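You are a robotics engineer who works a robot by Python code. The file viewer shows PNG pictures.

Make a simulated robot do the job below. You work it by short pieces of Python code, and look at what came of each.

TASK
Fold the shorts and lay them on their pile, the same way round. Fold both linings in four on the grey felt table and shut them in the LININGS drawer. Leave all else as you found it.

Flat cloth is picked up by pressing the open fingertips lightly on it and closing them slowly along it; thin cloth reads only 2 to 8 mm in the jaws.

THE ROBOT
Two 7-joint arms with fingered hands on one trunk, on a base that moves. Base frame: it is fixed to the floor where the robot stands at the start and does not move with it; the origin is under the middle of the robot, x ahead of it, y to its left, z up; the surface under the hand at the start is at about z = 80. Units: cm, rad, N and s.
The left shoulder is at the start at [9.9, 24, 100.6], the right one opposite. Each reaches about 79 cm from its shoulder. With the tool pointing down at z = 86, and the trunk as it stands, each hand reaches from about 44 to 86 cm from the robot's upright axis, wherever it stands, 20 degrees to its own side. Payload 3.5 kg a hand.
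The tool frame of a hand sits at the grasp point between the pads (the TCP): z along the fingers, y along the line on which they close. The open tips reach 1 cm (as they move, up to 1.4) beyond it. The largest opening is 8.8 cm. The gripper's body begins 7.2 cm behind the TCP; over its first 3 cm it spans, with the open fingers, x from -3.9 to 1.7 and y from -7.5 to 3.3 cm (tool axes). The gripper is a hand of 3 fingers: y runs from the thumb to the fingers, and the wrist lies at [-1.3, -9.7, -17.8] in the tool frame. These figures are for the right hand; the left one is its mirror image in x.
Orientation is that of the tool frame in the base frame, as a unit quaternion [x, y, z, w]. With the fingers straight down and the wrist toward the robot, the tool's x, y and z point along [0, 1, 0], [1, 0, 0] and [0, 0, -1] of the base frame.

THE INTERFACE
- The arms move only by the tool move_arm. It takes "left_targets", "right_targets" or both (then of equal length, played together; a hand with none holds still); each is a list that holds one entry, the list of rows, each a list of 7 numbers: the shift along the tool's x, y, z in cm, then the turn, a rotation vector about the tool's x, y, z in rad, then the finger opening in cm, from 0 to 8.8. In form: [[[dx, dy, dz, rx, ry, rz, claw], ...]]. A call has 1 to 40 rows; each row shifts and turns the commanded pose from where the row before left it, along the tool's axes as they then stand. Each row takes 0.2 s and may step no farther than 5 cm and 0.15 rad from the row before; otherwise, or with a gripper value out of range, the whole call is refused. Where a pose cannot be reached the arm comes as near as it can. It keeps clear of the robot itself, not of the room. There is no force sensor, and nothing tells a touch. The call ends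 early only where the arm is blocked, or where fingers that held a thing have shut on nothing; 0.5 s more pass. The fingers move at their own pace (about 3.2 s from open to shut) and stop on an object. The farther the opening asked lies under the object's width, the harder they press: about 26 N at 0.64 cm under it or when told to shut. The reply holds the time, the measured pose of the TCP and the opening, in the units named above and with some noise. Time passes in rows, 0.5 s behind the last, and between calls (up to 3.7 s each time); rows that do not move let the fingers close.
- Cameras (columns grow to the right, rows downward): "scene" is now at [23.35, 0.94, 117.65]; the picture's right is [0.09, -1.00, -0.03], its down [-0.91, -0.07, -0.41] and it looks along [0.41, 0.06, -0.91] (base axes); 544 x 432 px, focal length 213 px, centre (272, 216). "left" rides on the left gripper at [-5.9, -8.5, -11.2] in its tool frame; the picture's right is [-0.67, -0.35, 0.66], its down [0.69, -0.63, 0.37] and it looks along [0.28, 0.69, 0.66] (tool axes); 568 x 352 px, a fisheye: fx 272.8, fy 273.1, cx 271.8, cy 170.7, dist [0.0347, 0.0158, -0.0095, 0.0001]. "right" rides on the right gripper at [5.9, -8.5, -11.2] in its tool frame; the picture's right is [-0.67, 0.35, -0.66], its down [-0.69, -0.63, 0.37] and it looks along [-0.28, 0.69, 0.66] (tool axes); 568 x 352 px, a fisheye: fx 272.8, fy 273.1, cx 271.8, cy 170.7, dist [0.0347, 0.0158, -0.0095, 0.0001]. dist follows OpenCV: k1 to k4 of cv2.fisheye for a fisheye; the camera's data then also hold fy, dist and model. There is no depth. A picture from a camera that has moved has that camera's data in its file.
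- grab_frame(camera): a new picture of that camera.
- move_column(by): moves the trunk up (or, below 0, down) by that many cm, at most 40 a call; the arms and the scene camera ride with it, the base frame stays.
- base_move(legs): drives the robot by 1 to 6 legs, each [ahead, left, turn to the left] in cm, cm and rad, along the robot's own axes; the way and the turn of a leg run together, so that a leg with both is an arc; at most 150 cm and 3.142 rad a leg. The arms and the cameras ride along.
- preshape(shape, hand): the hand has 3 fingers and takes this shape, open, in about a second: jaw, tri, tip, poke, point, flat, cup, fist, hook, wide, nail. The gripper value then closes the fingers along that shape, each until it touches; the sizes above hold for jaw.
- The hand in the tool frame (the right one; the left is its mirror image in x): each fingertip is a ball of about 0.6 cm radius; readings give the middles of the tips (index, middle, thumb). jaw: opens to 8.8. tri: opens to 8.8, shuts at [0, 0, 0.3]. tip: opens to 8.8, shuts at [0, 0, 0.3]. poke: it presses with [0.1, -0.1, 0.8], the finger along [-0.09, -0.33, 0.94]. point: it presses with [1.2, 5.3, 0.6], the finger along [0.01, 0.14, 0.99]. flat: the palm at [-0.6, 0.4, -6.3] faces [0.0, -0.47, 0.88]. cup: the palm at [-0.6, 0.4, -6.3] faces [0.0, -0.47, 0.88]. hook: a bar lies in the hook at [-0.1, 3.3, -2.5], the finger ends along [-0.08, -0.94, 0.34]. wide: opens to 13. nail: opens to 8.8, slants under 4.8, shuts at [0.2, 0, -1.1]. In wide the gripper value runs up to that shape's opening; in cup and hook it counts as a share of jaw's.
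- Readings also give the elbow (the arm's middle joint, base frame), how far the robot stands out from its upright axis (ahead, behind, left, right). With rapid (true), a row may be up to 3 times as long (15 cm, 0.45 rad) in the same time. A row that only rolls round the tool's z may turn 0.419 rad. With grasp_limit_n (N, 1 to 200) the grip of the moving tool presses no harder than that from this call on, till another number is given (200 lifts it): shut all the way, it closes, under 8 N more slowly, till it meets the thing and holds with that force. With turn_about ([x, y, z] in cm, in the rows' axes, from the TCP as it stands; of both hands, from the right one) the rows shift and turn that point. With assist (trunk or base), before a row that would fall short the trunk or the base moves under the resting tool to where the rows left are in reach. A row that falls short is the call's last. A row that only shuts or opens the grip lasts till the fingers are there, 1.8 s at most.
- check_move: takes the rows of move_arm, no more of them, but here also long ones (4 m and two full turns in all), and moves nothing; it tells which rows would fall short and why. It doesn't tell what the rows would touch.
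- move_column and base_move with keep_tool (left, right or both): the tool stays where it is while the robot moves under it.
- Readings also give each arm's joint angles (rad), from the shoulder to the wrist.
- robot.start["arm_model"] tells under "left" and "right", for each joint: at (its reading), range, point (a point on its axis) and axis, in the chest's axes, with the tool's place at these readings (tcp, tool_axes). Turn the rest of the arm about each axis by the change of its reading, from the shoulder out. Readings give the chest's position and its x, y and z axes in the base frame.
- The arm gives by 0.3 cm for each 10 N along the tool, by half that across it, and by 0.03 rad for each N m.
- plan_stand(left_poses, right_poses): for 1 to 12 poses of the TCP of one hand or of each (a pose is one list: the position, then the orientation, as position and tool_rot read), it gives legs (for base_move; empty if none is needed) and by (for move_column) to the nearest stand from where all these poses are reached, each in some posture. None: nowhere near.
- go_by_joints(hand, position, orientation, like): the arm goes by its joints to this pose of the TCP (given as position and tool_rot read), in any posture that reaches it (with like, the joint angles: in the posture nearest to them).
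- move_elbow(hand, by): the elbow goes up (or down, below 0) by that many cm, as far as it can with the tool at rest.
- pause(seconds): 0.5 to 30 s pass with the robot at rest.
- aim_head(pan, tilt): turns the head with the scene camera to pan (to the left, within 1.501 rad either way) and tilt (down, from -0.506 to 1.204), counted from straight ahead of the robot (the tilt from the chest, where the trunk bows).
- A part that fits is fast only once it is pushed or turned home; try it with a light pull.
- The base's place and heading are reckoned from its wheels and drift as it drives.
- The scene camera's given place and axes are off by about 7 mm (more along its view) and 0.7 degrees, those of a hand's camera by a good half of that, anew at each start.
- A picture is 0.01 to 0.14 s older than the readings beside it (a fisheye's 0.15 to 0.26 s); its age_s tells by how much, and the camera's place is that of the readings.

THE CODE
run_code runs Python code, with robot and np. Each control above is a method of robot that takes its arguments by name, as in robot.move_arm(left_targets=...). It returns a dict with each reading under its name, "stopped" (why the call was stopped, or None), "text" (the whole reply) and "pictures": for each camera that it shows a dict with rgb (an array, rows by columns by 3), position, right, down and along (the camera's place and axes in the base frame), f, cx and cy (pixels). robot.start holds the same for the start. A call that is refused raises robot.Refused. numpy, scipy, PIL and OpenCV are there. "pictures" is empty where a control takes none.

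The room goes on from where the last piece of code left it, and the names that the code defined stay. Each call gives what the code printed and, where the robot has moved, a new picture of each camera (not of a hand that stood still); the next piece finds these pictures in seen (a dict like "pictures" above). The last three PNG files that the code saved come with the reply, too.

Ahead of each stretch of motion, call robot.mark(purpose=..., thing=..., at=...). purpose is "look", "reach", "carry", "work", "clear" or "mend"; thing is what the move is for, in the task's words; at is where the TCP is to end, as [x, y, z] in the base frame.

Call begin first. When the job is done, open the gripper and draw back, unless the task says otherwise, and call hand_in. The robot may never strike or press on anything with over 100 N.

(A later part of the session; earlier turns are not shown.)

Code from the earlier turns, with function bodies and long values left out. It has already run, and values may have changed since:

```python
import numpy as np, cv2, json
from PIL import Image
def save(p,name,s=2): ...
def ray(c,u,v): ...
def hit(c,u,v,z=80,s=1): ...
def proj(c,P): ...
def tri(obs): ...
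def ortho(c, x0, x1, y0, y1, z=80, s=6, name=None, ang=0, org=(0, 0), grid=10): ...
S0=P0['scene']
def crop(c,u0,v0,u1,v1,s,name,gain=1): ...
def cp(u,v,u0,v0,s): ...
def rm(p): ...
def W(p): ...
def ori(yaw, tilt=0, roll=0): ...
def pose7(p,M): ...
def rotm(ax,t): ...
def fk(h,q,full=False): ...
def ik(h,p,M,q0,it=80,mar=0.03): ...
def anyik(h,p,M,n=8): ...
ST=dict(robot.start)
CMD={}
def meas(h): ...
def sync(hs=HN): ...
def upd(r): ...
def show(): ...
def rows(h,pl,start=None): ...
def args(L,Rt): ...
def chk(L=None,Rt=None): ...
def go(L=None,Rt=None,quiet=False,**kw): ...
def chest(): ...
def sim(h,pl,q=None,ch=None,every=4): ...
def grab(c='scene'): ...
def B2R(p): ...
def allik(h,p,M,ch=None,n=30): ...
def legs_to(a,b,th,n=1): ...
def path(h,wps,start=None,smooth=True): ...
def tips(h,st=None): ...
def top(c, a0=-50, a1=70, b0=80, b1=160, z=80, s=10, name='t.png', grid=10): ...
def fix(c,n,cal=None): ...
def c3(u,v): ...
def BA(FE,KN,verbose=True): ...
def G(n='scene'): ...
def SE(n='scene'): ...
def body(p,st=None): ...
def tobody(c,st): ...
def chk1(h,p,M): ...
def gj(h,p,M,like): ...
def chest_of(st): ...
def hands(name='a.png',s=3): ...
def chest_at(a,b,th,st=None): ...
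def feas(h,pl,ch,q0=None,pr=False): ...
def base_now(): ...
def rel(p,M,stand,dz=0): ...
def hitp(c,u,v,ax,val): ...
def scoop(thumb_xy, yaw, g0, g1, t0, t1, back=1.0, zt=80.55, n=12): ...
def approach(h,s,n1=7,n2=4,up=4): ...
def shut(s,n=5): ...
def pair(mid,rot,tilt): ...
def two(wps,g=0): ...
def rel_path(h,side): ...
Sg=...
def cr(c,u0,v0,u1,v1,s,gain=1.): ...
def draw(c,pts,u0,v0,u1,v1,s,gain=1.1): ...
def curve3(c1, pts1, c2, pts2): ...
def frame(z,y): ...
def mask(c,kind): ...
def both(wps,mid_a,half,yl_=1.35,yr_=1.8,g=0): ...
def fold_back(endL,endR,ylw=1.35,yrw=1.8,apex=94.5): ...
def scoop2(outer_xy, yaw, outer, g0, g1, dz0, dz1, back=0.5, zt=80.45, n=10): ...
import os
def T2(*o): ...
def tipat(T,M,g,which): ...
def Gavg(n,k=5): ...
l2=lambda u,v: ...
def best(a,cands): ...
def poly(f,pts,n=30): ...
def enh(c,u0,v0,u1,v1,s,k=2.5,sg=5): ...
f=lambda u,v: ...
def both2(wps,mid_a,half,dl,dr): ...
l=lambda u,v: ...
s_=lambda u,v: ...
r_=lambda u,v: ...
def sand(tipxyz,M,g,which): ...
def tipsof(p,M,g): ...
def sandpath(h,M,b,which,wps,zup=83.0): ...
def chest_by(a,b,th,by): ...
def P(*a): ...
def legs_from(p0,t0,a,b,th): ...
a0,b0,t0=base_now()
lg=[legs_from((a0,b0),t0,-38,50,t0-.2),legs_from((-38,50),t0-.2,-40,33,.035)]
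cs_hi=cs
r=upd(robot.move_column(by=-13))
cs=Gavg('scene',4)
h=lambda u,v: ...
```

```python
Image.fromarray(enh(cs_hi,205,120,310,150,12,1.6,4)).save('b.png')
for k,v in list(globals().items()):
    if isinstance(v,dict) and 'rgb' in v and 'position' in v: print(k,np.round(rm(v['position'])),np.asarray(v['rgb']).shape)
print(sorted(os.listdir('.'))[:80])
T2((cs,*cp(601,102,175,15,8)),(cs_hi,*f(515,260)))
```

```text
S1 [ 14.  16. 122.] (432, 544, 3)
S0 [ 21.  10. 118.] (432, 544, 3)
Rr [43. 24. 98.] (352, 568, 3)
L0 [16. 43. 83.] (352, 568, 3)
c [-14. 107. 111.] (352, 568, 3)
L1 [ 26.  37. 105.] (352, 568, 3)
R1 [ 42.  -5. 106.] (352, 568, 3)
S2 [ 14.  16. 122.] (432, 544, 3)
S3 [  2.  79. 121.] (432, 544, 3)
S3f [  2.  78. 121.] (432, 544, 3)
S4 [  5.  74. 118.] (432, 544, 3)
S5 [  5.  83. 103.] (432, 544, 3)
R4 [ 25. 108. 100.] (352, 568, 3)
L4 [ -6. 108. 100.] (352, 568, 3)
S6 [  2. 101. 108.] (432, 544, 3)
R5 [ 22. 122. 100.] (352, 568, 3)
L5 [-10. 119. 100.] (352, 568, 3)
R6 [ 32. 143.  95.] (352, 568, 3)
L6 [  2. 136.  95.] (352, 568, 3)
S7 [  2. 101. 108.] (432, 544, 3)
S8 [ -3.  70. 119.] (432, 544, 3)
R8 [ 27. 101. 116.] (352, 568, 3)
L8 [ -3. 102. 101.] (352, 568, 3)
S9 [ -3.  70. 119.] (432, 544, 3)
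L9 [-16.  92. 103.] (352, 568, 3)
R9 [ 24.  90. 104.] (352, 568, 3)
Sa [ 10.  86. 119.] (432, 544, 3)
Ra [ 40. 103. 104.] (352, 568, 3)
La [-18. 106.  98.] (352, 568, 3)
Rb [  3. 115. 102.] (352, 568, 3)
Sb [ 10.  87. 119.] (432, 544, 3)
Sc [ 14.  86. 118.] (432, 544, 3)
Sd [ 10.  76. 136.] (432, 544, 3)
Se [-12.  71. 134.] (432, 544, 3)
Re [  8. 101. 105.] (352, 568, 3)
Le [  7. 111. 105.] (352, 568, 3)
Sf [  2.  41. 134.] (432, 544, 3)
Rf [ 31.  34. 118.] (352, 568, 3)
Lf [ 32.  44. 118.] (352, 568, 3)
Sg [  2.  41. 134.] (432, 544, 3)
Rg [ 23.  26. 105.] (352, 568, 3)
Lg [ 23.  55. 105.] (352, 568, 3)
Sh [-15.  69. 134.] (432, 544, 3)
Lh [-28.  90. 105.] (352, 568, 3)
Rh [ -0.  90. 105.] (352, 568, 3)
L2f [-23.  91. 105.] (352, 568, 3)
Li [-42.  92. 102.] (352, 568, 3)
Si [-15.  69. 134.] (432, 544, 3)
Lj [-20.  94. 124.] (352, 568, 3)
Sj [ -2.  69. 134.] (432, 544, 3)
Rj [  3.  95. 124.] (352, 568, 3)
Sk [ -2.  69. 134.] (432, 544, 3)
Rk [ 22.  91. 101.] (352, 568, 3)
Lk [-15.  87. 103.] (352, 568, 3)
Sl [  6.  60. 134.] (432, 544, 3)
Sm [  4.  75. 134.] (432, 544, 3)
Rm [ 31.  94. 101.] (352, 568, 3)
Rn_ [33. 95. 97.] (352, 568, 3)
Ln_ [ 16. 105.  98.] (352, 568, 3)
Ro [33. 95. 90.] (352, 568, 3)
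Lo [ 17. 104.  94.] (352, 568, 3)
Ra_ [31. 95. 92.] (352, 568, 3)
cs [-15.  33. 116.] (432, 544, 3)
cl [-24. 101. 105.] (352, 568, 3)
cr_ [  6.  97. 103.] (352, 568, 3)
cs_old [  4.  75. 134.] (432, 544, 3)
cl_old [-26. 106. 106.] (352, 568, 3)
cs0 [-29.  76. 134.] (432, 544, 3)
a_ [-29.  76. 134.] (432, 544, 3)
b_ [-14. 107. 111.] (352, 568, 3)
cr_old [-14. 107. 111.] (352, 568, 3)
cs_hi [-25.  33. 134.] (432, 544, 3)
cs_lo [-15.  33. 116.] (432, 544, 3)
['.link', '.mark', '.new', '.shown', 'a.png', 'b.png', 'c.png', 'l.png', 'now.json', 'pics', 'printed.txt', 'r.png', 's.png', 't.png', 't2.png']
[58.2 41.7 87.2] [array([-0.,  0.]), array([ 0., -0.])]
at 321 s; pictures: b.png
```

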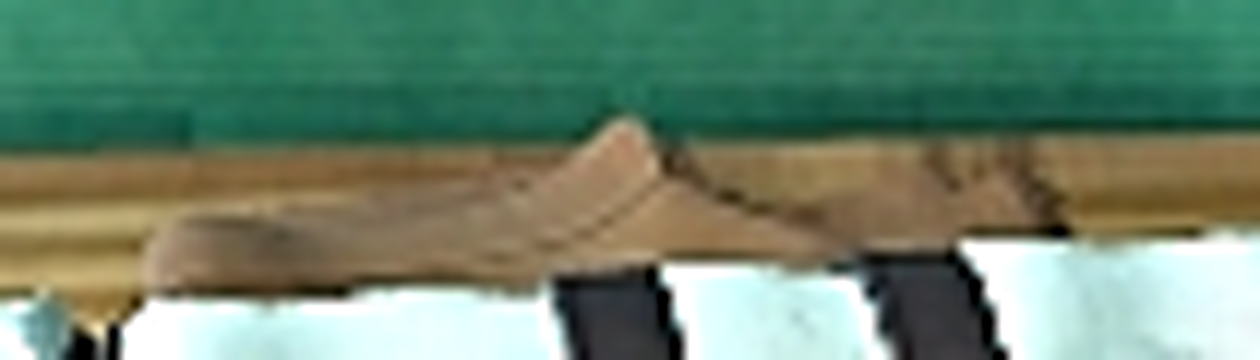

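```python
ims=[top(c,25,72,15,68,85,14,None,5) for c in (Sg,cs)]
Image.fromarray(np.hstack(ims)).save('t2.png')
uv=proj(Sg,W([48,41,85]));u,v=int(uv[0]),int(uv[1])
Image.fromarray(cr(Sg,max(0,u-80),max(0,v-60),u+80,v+60,7,1.1)).save('a.png')
uv=proj(S0,W([48,41,83]));u,v=int(uv[0]),int(uv[1])
Image.fromarray(cr(S0,max(0,u-100),max(0,v-90),u+100,v+90,5,1.1)).save('b.png')
```

```text
at 321 s; pictures: t2.png, a.png, b.png
```

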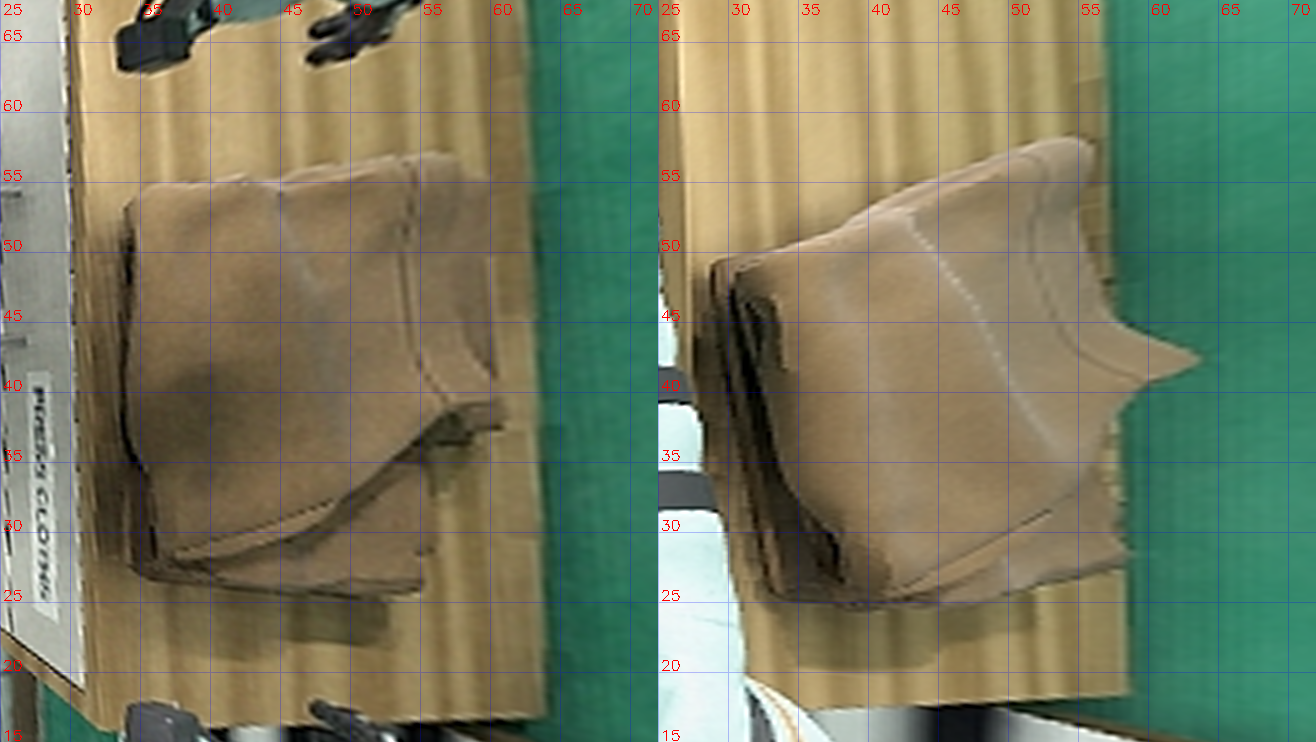

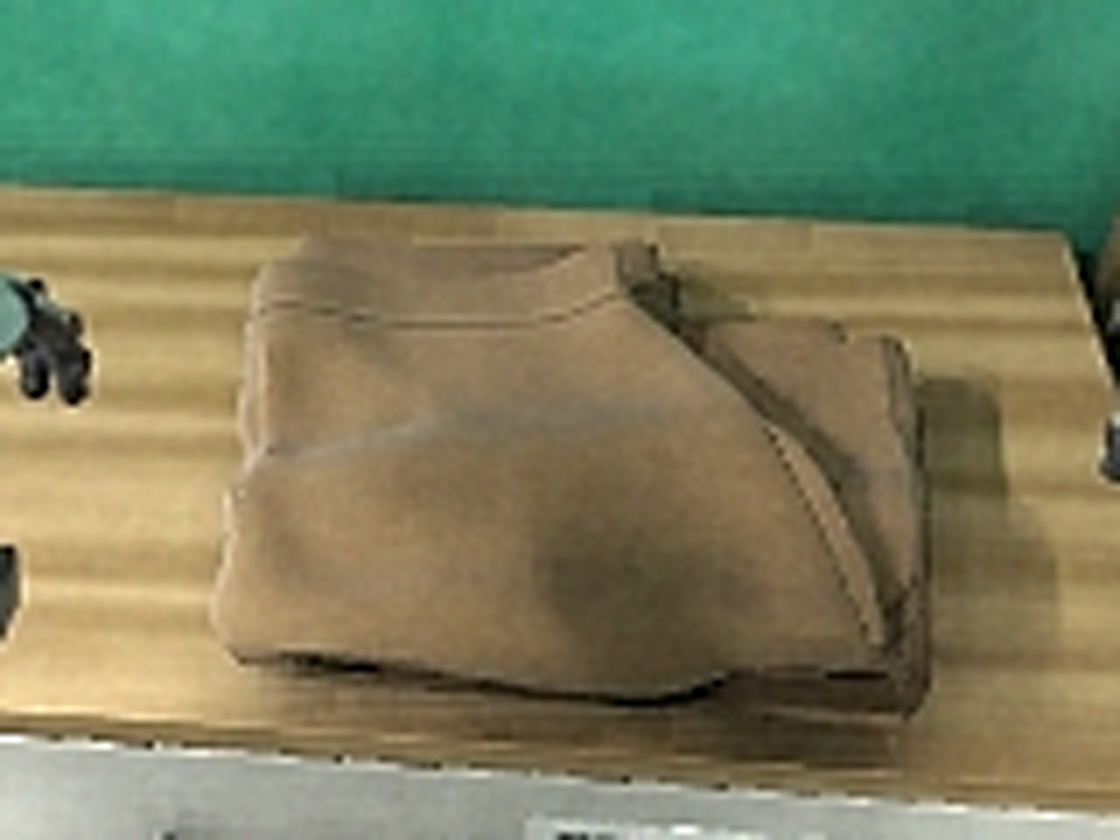

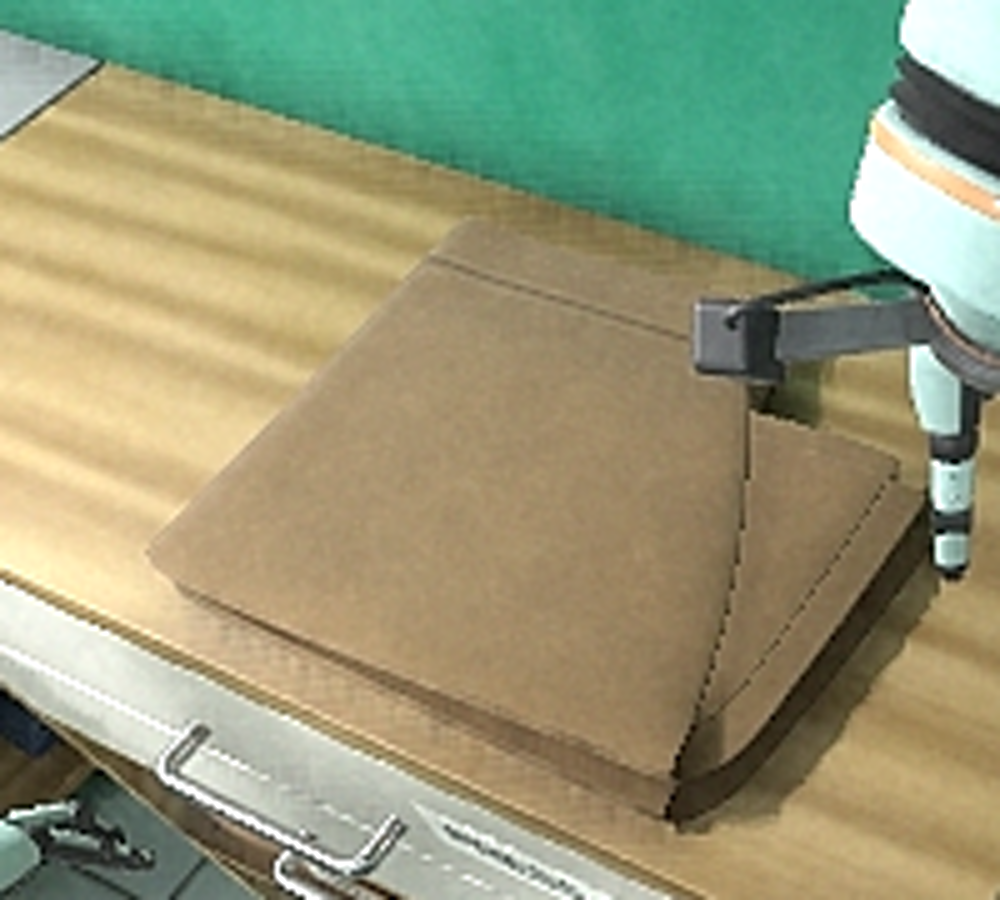

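```python
cs=Gavg('scene',5)
ims=[top(c,28,72,10,66,80.6,14,None,5) for c in (S0,Sg,cs)]
Image.fromarray(np.hstack(ims)).save('t2.png')
for nm in ['Sm','Sl','Sk','Sh','Sj']:
    c=globals()[nm];print(nm,np.round(proj(c,W([40,50,85]))))
print(len(os.listdir('pics')),sorted(os.listdir('pics'))[:10])
```

```text
Sm [604. 606.]
Sl [294. 256.]
Sk [755. 825.]
Sh [951. 878.]
Sj [754. 823.]
1006 ['000_left.json', '000_left.png', '000_right.json', '000_right.png', '000_scene.json', '000_scene.png', '001_left.json', '001_left.png', '001_right.json', '001_right.png']
at 321 s; pictures: t2.png
```

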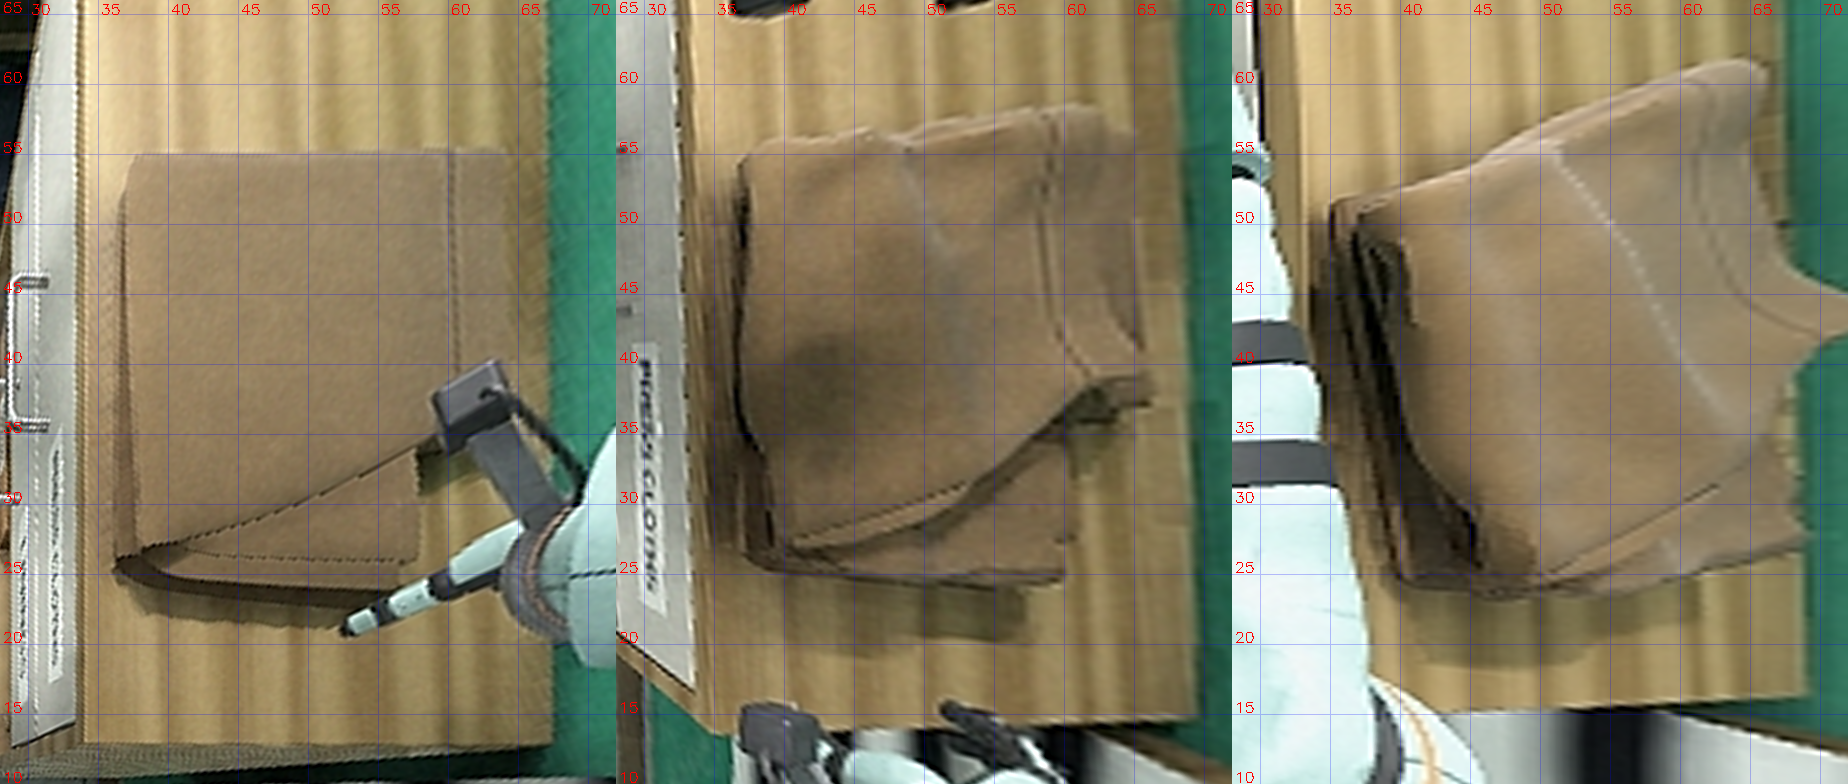

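```python
TA=0.04
MH=ori(TA,0.8)
L=path('left',[(9,[14,38,75],ori(-.45,.55),4),(7,[23,52.5,64],MH,3.6)])
L2=path('left',[(4,[31.4,52.7,56.2],MH,3.6),(10,[6,51.7,56.2],MH,3.6)],start=L[-1])
r=chk(L+L2);sim('left',L+L2)
r=chk(L)
if 'every row' in r['text']:
    robot.mark(purpose='reach',thing='LININGS drawer',at=list(W([31,52.7,56.5])))
    go(L)
    cs=Gavg('scene',3);cl=Gavg('left',3);save(cl,'l.png',2);Image.fromarray(cr(cs,120,90,350,220,5,1.)).save('b.png')
```

```text
left_targets 30 maxstep 3.84 0.101
every row is in reach
left fingertips at the last pose, as now bent (base frame): [[26.8, 44.2, 57.4], [27.4, 45.6, 57.4], [23.5, 45.9, 53.7]]
left 3 [ 9.9 21.6 80.7] [ 1.5   0.55 -1.1   2.01  0.89 -1.26  1.21] err 0.0 elb [ 1. 62. 89.]
left 7 [13.1 35.3 76.2] [ 1.11  0.83 -1.01  2.23  0.43 -1.28  1.47] err 0.01 elb [-6. 73. 84.]
left 11 [18.2 45.8 69.8] [ 0.82  0.9  -0.94  2.07 -0.08 -1.12  1.7 ] err 0.01 elb [-13.  77.  81.]
left 15 [23.  52.5 64. ] [ 0.71  0.74 -0.85  1.72 -0.5  -1.11  1.98] err 0.0 elb [-15.  74.  76.]
left 19 [31.4 52.7 56.2] [ 0.92  0.51 -0.95  1.04 -0.85 -0.85  2.34] err 0.02 elb [-9. 66. 76.]
left 23 [23.6 52.4 56.2] [ 0.71  0.61 -0.92  1.4  -0.78 -1.01  2.22] err 0.0 elb [-15.  70.  74.]
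left 27 [10.1 51.9 56.2] [ 0.4   0.69 -0.95  1.79 -0.85 -1.23  2.21] err 0.0 elb [-24.  74.  73.]
left 29 [ 6.  51.7 56.2] [ 0.31  0.71 -0.97  1.86 -0.91 -1.28  2.23] err 0.0 elb [-27.  75.  73.]
left_targets 16 maxstep 3.83 0.101
every row is in reach
left fingertips at the last pose, as now bent (base frame): [[42.8, 38.5, 65.2], [43.4, 39.9, 65.2], [39.5, 40.2, 61.5]]
t 325.4 stopped None base [-40.1  33.4] 0.019 out [66.0, 26.0, 47.0, 60.0] trunk [-8.7, 36.7] chest [-32.1  33.6  99.3]
left [23.16 52.25 63.55] cmd [23.  52.5 64. ] z [ 0.72  0.02 -0.7 ] y [0.7  0.02 0.72] gap 3.67 q [0.681, 0.71, -0.819, 1.723, -0.532, -1.073, 1.944] elb [-15.6  73.6  75.4]
right [ 0.87 -1.78 79.9 ] cmd [ 0.74 -1.79 80.1 ] z [ 0.   0.1 -1. ] y [0.03 0.99 0.1 ] gap 3.95 q [-0.047, 1.503, 0.403, 1.953, 2.691, -1.585, -0.792] elb [-26.3 -20.4  96.4]
at 325 s; pictures: scene, left, l.png, b.png
```

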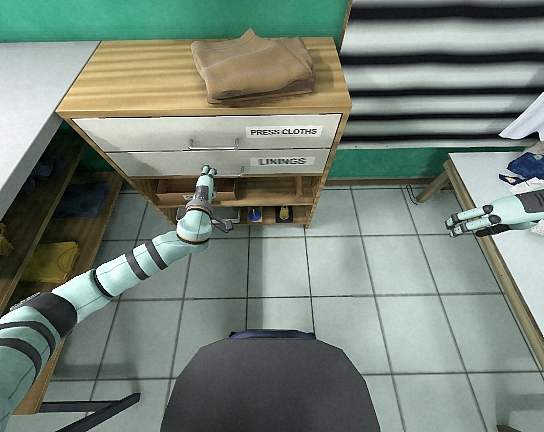

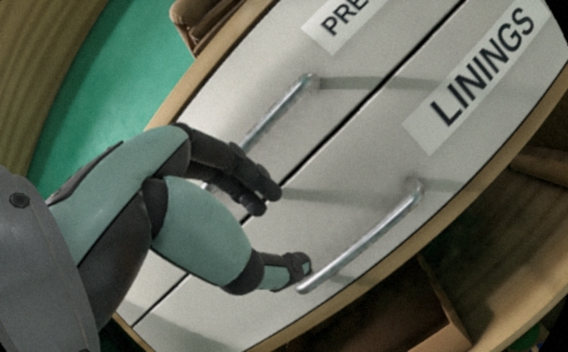

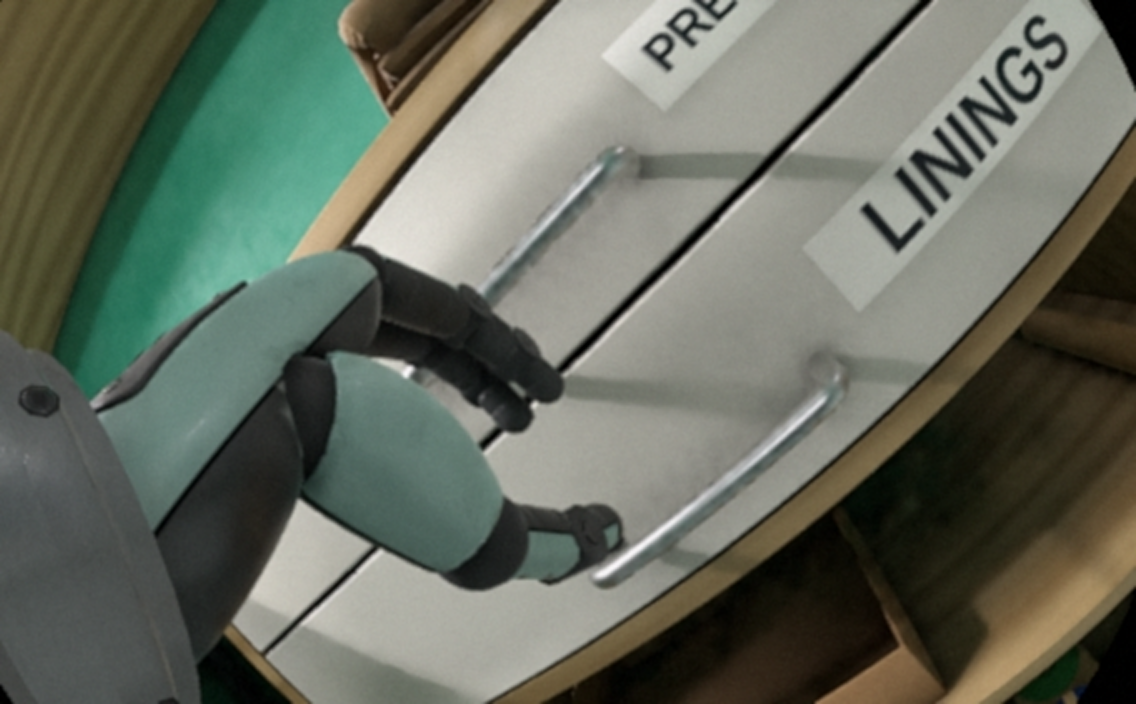

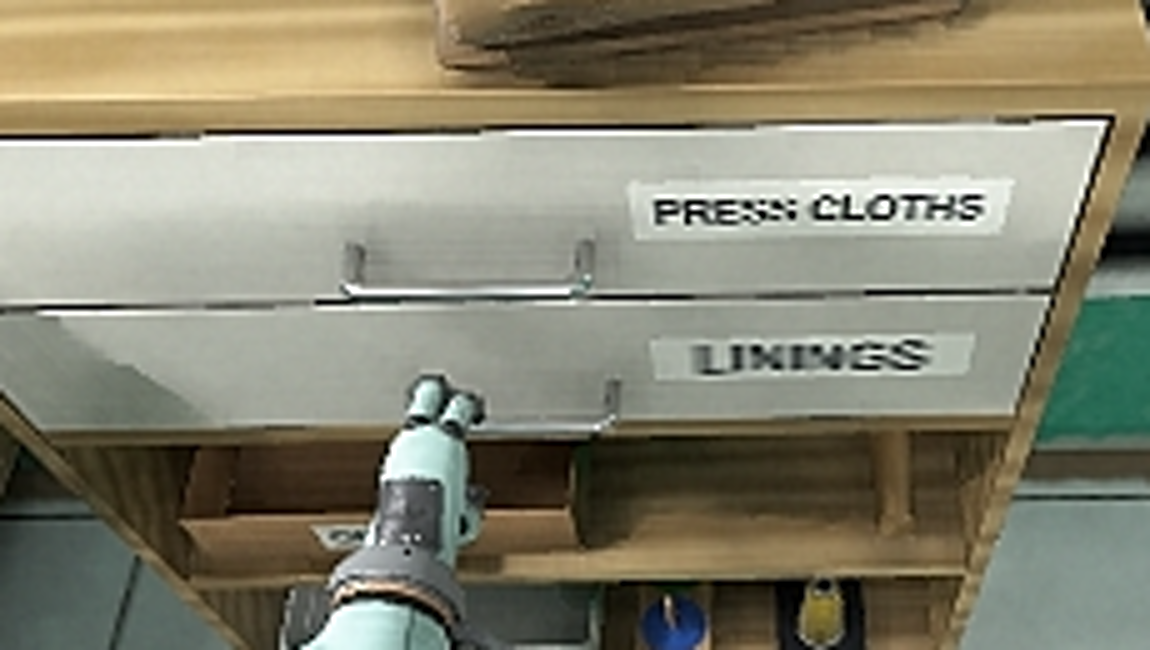

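```python
s_=lambda u,v:(cs,*cp(u,v,120,90,5)); l=lambda u,v:(cl,*f(u,v))
print('bar right end');T2(s_(606,425),l(838,393),h(438,328))
print('post right foot');T2(s_(613,385),l(824,366))
print('bar left end');T2(h(155,325),l(598,579))
print('label');T2(s_(650,340),l(803,250));T2(s_(652,381),l(858,311))
print('upper');T2(s_(580,290),l(613,158));T2(s_(585,246),l(622,163))
bar=poly(l,[(838,393),(780,447),(700,510),(640,555),(598,579)])
for q in [(300,326),(230,325),(370,327)]: print(best(h(*q),bar))
print(best(s_(540,429),bar))
```

```text
bar right end
[31.2 45.8 56.2] [array([0.7, 0.2]), array([-2.6,  1.1]), array([-0.,  0.])]
post right foot
[34.6 45.5 56.3] [array([0.9, 0.3]), array([-3.3,  1.4])]
bar left end
[31.2 59.8 56.2] [array([ 0.5, -0.3]), array([-1.6,  2.2])]
label
[34.7 42.5 60.9] [array([0.6, 0.2]), array([-2. ,  0.9])]
[34.2 42.6 57.2] [array([0.8, 0.4]), array([-3.1,  1.1])]
upper
[31.  45.6 69.3] [array([0.3, 0. ]), array([-0.9,  0.6])]
[34.4 45.6 69.4] [array([0.6, 0.1]), array([-1.6,  1. ])]
(np.float64(0.28284271247461906), array([31.3, 52.7, 56. ]))
(np.float64(0.28284271247461906), array([31.3, 56.3, 56.1]))
(np.float64(0.46055512754639893), array([31.4, 49.2, 55.9]))
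(np.float64(0.46055512754639893), array([30.8, 50.6, 56.2]))
at 325 s; pictures: none, as the robot has not moved
```

```python
sync();print(CMD['left'])
MH=ori(TA,0.8);bar=np.array([31.1,52.7,56.15]);TU=np.array([np.cos(TA),np.sin(TA),0]);TV=np.array([-np.sin(TA),np.cos(TA),0])
Pg=bar+0.9*MH[:,2]
L=path('left',[(4,Pg-3.2*MH[:,2]-.15*MH[:,1],MH,2.6),(3,Pg-.15*MH[:,1],MH,2.5),(4,Pg,MH,0.4),(3,None,None,0)])
r=chk(L)
if 'every row' in r['text']:
    go(L)
    cl=G('left');Image.fromarray(cr(cl,150,100,450,330,4,1.3)).save('b.png');print([rm(t) for t in tips('left')])
```

```text
(array([23.1646807 , 52.24649335, 63.55      ]), array([[-0.0309065 ,  0.69696633,  0.71643753],
       [ 0.99951918,  0.0233362 ,  0.02041643],
       [-0.00248936,  0.71672405, -0.69735245]]), np.float64(3.6))
left_targets 14 maxstep 2.51 0.002
every row is in reach
left fingertips at the last pose, as now bent (base frame): [[50.9, 35.8, 57.1], [51.4, 37.1, 57.1], [47.8, 37.4, 53.7]]
t 330.9 stopped None base [-40.1  33.4] 0.019 out [73.0, 26.0, 40.0, 60.0] trunk [-8.7, 36.7] chest [-31.9  33.6  99.3]
left [31.78 52.79 55.38] cmd [31.75 52.73 55.52] z [ 0.72  0.04 -0.7 ] y [0.7  0.04 0.72] gap 0.0 q [0.906, 0.487, -0.902, 1.019, -0.894, -0.838, 2.327] elb [-9.6 66.  75.2]
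right [ 0.99 -1.74 79.87] cmd [ 0.87 -1.78 79.9 ] z [-0.   0.1 -1. ] y [0.03 0.99 0.1 ] gap 3.95 q [-0.052, 1.501, 0.41, 1.957, 2.69, -1.587, -0.791] elb [-26.4 -20.5  96.4]
[array([32.2, 52.3, 55.4]), array([31.8, 53.5, 55.3]), array([31.8, 52.8, 55.3])]
at 331 s; pictures: scene, left, b.png
```

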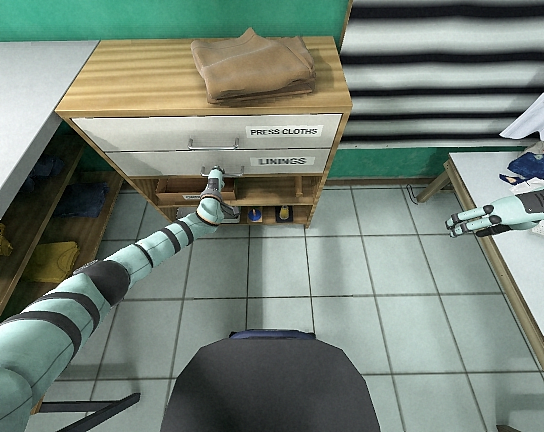

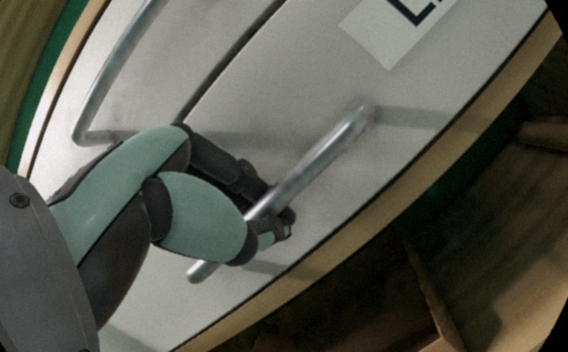

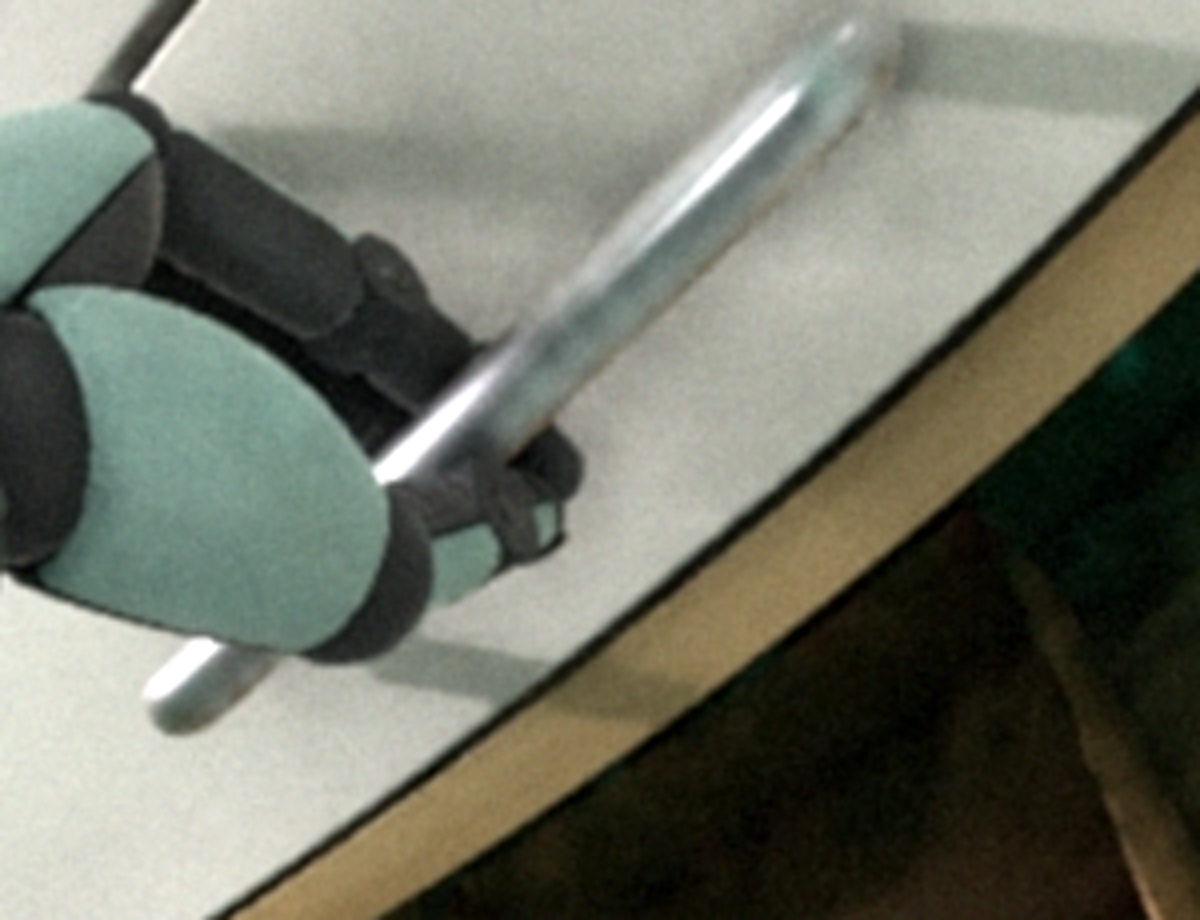

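```python
L=path('left',[(4,Pg-2.5*TU,MH,0),(9,Pg-18*TU,MH,0)])
r=chk(L)
if 'every row' in r['text']:
    robot.mark(purpose='work',thing='LININGS drawer',at=list(W(Pg-24*TU)))
    go(L)
    cs=Gavg('scene',2);cl=G('left');save(cs,'s.png',2);Image.fromarray(cr(cl,150,100,450,330,4,1.3)).save('b.png');print([rm(t) for t in tips('left')])
```

```text
left_targets 13 maxstep 2.24 0.0
every row is in reach
left fingertips at the last pose, as now bent (base frame): [[32.5, 42.3, 55.6], [32.7, 43.6, 55.5], [32.3, 42.9, 55.4]]
t 333.7 stopped None base [-40.1  33.4] 0.019 out [55.0, 26.0, 47.0, 60.0] trunk [-8.7, 36.7] chest [-32.   33.7  99.3]
left [13.85 52.   55.48] cmd [13.76 52.01 55.52] z [ 0.72  0.04 -0.7 ] y [0.7  0.04 0.72] gap 0.0 q [0.461, 0.648, -0.913, 1.691, -0.845, -1.168, 2.19] elb [-22.3  73.1  72.6]
right [ 0.95 -1.71 79.89] cmd [ 0.87 -1.78 79.9 ] z [-0.   0.1 -1. ] y [0.03 0.99 0.1 ] gap 3.95 q [-0.049, 1.503, 0.405, 1.955, 2.69, -1.585, -0.792] elb [-26.3 -20.4  96.4]
[array([14.4, 51.4, 55.6]), array([13.8, 52.8, 55.6]), array([13.8, 52. , 55.4])]
at 334 s; pictures: scene, left, s.png, b.png
```

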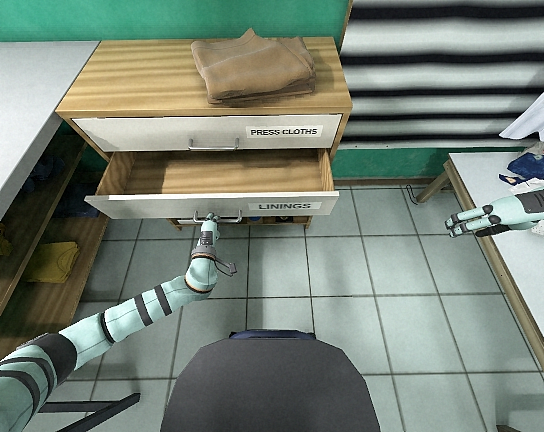

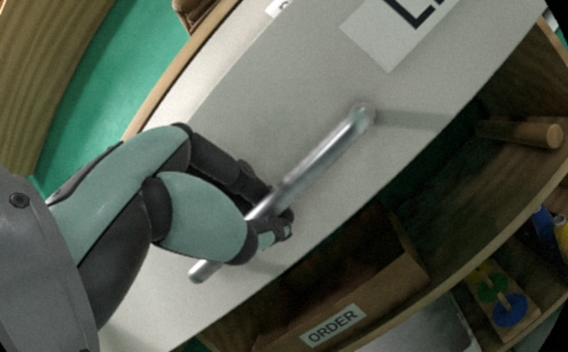

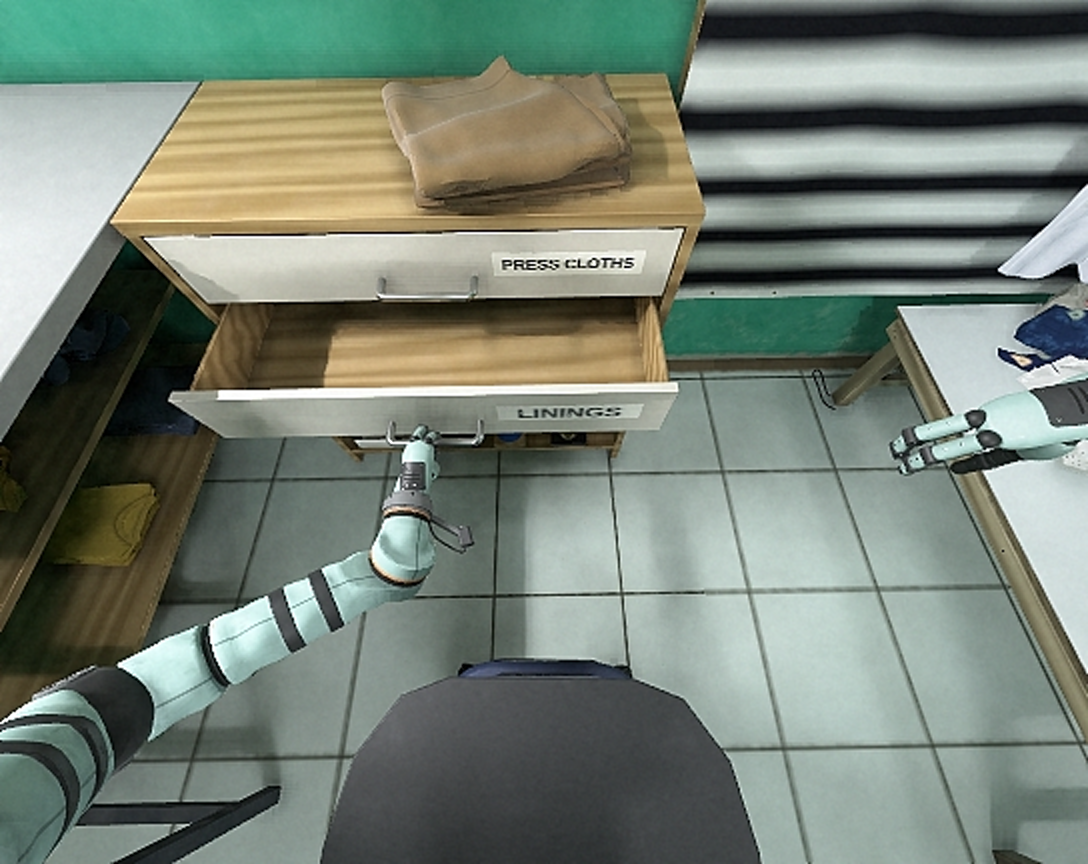

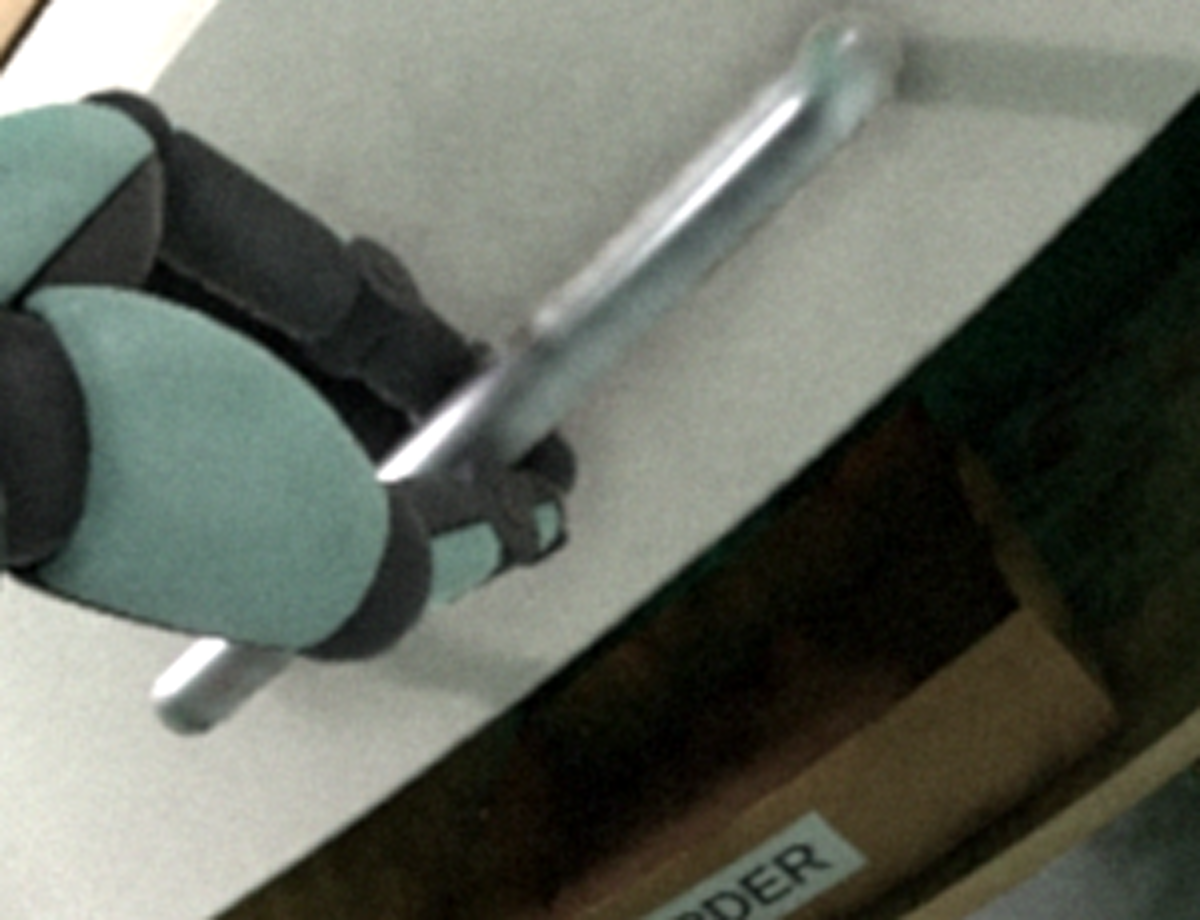

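```python
for d,n in ((21,3),(22.7,2),(24.4,2)):
    L=path('left',[(n,Pg-d*TU,MH,0)],smooth=False)
    r=go(L,quiet=True)
    p=rm(ST['left_position']) if 'left_position' in ST else None
    show()
    lag=(np.array(p)-CMD['left'][0])@TU if p is not None else None
    print(d,lag,[rm(t) for t in tips('left')])
    if r['stopped'] or lag is None or lag>0.4: break
cs=Gavg('scene',3);cl=G('left');Image.fromarray(cr(cs,60,100,360,250,4,1.)).save('s.png');Image.fromarray(cr(cl,150,100,450,330,4,1.3)).save('b.png')
```

```text
t 334.8 stopped None base [-40.1  33.4] 0.019 out [52.0, 26.0, 47.0, 60.0] trunk [-8.7, 36.7] chest [-32.   33.7  99.3]
left [10.84 51.87 55.5 ] cmd [10.76 51.89 55.52] z [ 0.72  0.04 -0.7 ] y [0.7  0.04 0.72] gap 0.0 q [0.386, 0.656, -0.916, 1.758, -0.883, -1.203, 2.19] elb [-24.7  73.5  72.4]
right [ 0.94 -1.71 79.88] cmd [ 0.87 -1.78 79.9 ] z [-0.   0.1 -1. ] y [0.03 0.99 0.1 ] gap 3.95 q [-0.047, 1.503, 0.403, 1.953, 2.69, -1.585, -0.792] elb [-26.3 -20.4  96.4]
21 0.03862588562327058 [array([11.4, 51.3, 55.6]), array([10.8, 52.7, 55.5]), array([10.8, 51.9, 55.4])]
t 335.6 stopped None base [-40.1  33.4] 0.019 out [51.0, 26.0, 47.0, 60.0] trunk [-8.7, 36.7] chest [-32.   33.7  99.3]
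left [ 9.13 51.79 55.49] cmd [ 9.06 51.82 55.52] z [ 0.72  0.04 -0.7 ] y [0.7  0.04 0.72] gap 0.0 q [0.344, 0.658, -0.922, 1.791, -0.909, -1.22, 2.196] elb [-25.9  73.7  72.4]
right [ 0.94 -1.71 79.89] cmd [ 0.87 -1.78 79.9 ] z [-0.   0.1 -1. ] y [0.03 0.99 0.1 ] gap 3.95 q [-0.047, 1.503, 0.403, 1.953, 2.69, -1.585, -0.792] elb [-26.3 -20.4  96.4]
22.7 0.03598677088094221 [array([ 9.7, 51.2, 55.6]), array([ 9.2, 52.6, 55.5]), array([ 9.1, 51.8, 55.4])]
t 336.4 stopped None base [-40.1  33.4] 0.019 out [49.0, 26.0, 48.0, 60.0] trunk [-8.7, 36.7] chest [-32.   33.7  99.3]
left [ 7.39 51.71 55.5 ] cmd [ 7.36 51.75 55.52] z [ 0.72  0.03 -0.7 ] y [0.69 0.04 0.72] gap 0.0 q [0.316, 0.672, -0.946, 1.822, -0.92, -1.258, 2.213] elb [-26.8  74.   72.6]
right [ 0.91 -1.71 79.89] cmd [ 0.87 -1.78 79.9 ] z [-0.   0.1 -1. ] y [0.03 0.99 0.1 ] gap 3.95 q [-0.047, 1.503, 0.403, 1.953, 2.69, -1.585, -0.792] elb [-26.3 -20.4  96.4]
24.4 0.03334765613861561 [array([ 7.9, 51.1, 55.6]), array([ 7.4, 52.5, 55.5]), array([ 7.4, 51.7, 55.4])]
at 336 s; pictures: scene, left, s.png, b.png
```

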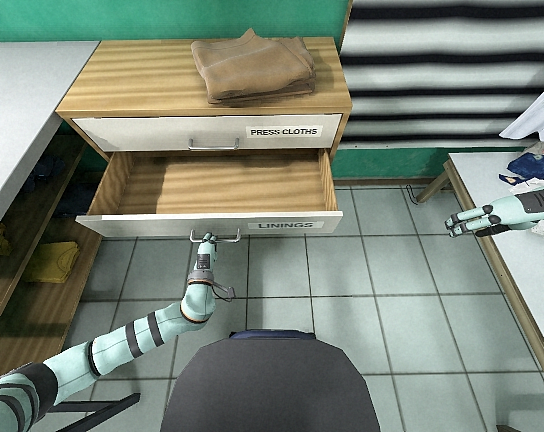

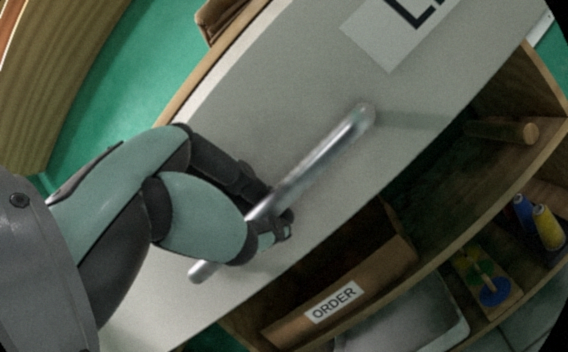

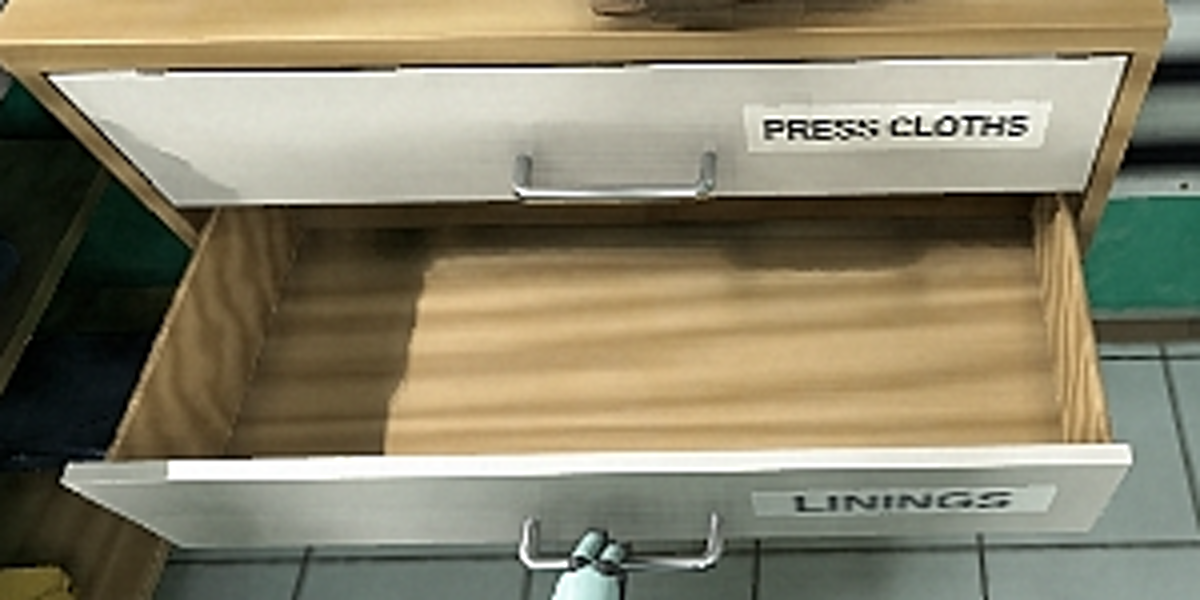

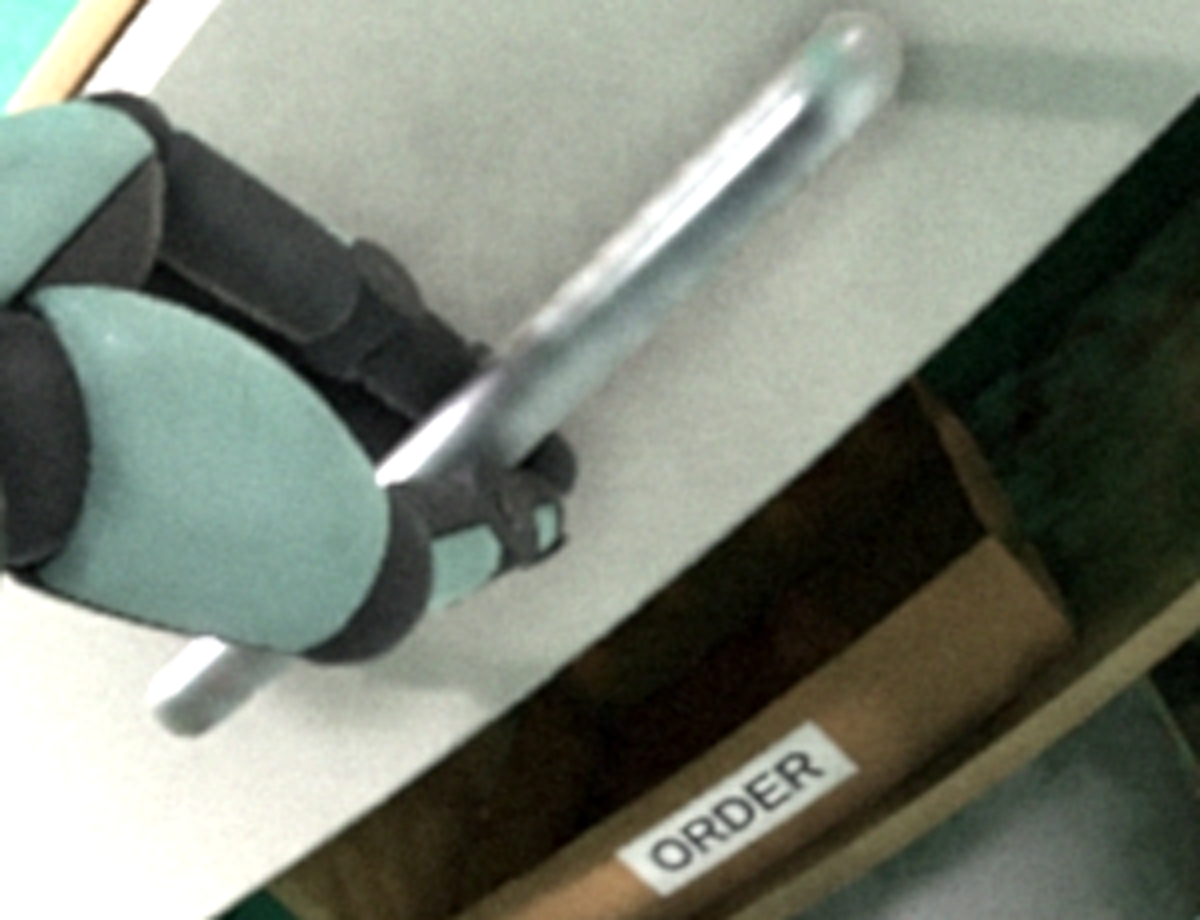

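```python
s_=lambda u,v:(cs,*cp(u,v,60,100,4))
for z in (62.6,): print('panel top',[hitp(*s_(*q),2,z) for q in [(66,466),(62,482),(1128,446),(1130,463),(600,455),(600,473)]])
for z in (60,61,62): print(z,'wall top',[hitp(*s_(*q),2,z) for q in [(220,210),(118,455),(1057,197),(1102,440),(1070,197),(1113,440)]])
for z in (51,52,53): print(z,'floor',[hitp(*s_(*q),2,z) for q in [(302,232),(228,452),(1033,217),(1060,440)]])
print('upper front bottom',[hitp(*s_(*q),0,a) for q,a in [((178,205),33),((1082,191),35.6)]])
print('panel bottom',[hitp(*s_(*q),0,a) for q,a in [((178,547),8.6),((1088,533),11.2)]])
```

```text
panel top [array([10.6, 90.2, 62.6]), array([ 9.4, 89.9, 62.6]), array([14. , 14.8, 62.6]), array([12.7, 14.8, 62.6]), array([12.4, 52.3, 62.6]), array([11. , 52. , 62.6])]
60 wall top [array([37.2, 90.6, 60. ]), array([12.9, 89.4, 60. ]), array([40.1, 17.2, 60. ]), array([15.9, 15.8, 60. ]), array([40.2, 16. , 60. ]), array([15.9, 15. , 60. ])]
61 wall top [array([36.3, 89.6, 61. ]), array([12.4, 88.4, 61. ]), array([39.2, 17.5, 61. ]), array([15.4, 16.1, 61. ]), array([39.2, 16.3, 61. ]), array([15.4, 15.3, 61. ])]
62 wall top [array([35.3, 88.6, 62. ]), array([11.9, 87.4, 62. ]), array([38.2, 17.7, 62. ]), array([14.8, 16.4, 62. ]), array([38.2, 16.7, 62. ]), array([14.8, 15.6, 62. ])]
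51 floor [array([42.8, 90.5, 51. ]), array([17.9, 88.9, 51. ]), array([46.3, 17.2, 51. ]), array([20.8, 16.6, 51. ])]
52 floor [array([42. , 89.6, 52. ]), array([17.4, 88.1, 52. ]), array([45.3, 17.5, 52. ]), array([20.3, 16.9, 52. ])]
53 floor [array([41.1, 88.7, 53. ]), array([16.9, 87.2, 53. ]), array([44.4, 17.7, 53. ]), array([19.7, 17.1, 53. ])]
upper front bottom [array([33. , 89.1, 65. ]), array([35.6, 16.7, 65.3])]
panel bottom [array([ 8.6, 88.8, 52.2]), array([11.2, 15.7, 53.3])]
at 336 s; pictures: none, as the robot has not moved
```

```python
l=lambda u,v:(cl,*cp(u,v,150,100,4))
print('bottom',[hitp(*l(*q),0,10.0) for q in [(1200,95),(900,380),(560,665),(220,915)]])
print('top',[hitp(*l(*q),0,10.0) for q in [(215,0),(160,75)]],[hitp(cl,*q,0,10.0) for q in [(280,12),(230,68)]])
print('post',hitp(*l(862,55),0,10.2))
Image.fromarray(draw(cs,[rm(t) for t in tips('left')]+[[6.7,51.7,56.15],[7,44.7,56.15],[6.4,58.7,56.15],[31,45.6,69.3]],150,120,290,260,7)).save('a.png')
```

```text
bottom [array([10. , 40.8, 52.4]), array([10. , 47.1, 52.4]), array([10. , 54.7, 52.3]), array([10. , 66.2, 52.1])]
top [array([10. , 50.6, 64.4]), array([10. , 52.2, 64.4])] [array([10. , 43.1, 64.3]), array([10. , 47.8, 64.3])]
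post [10.2 44.2 56.3]
at 336 s; pictures: a.png
```

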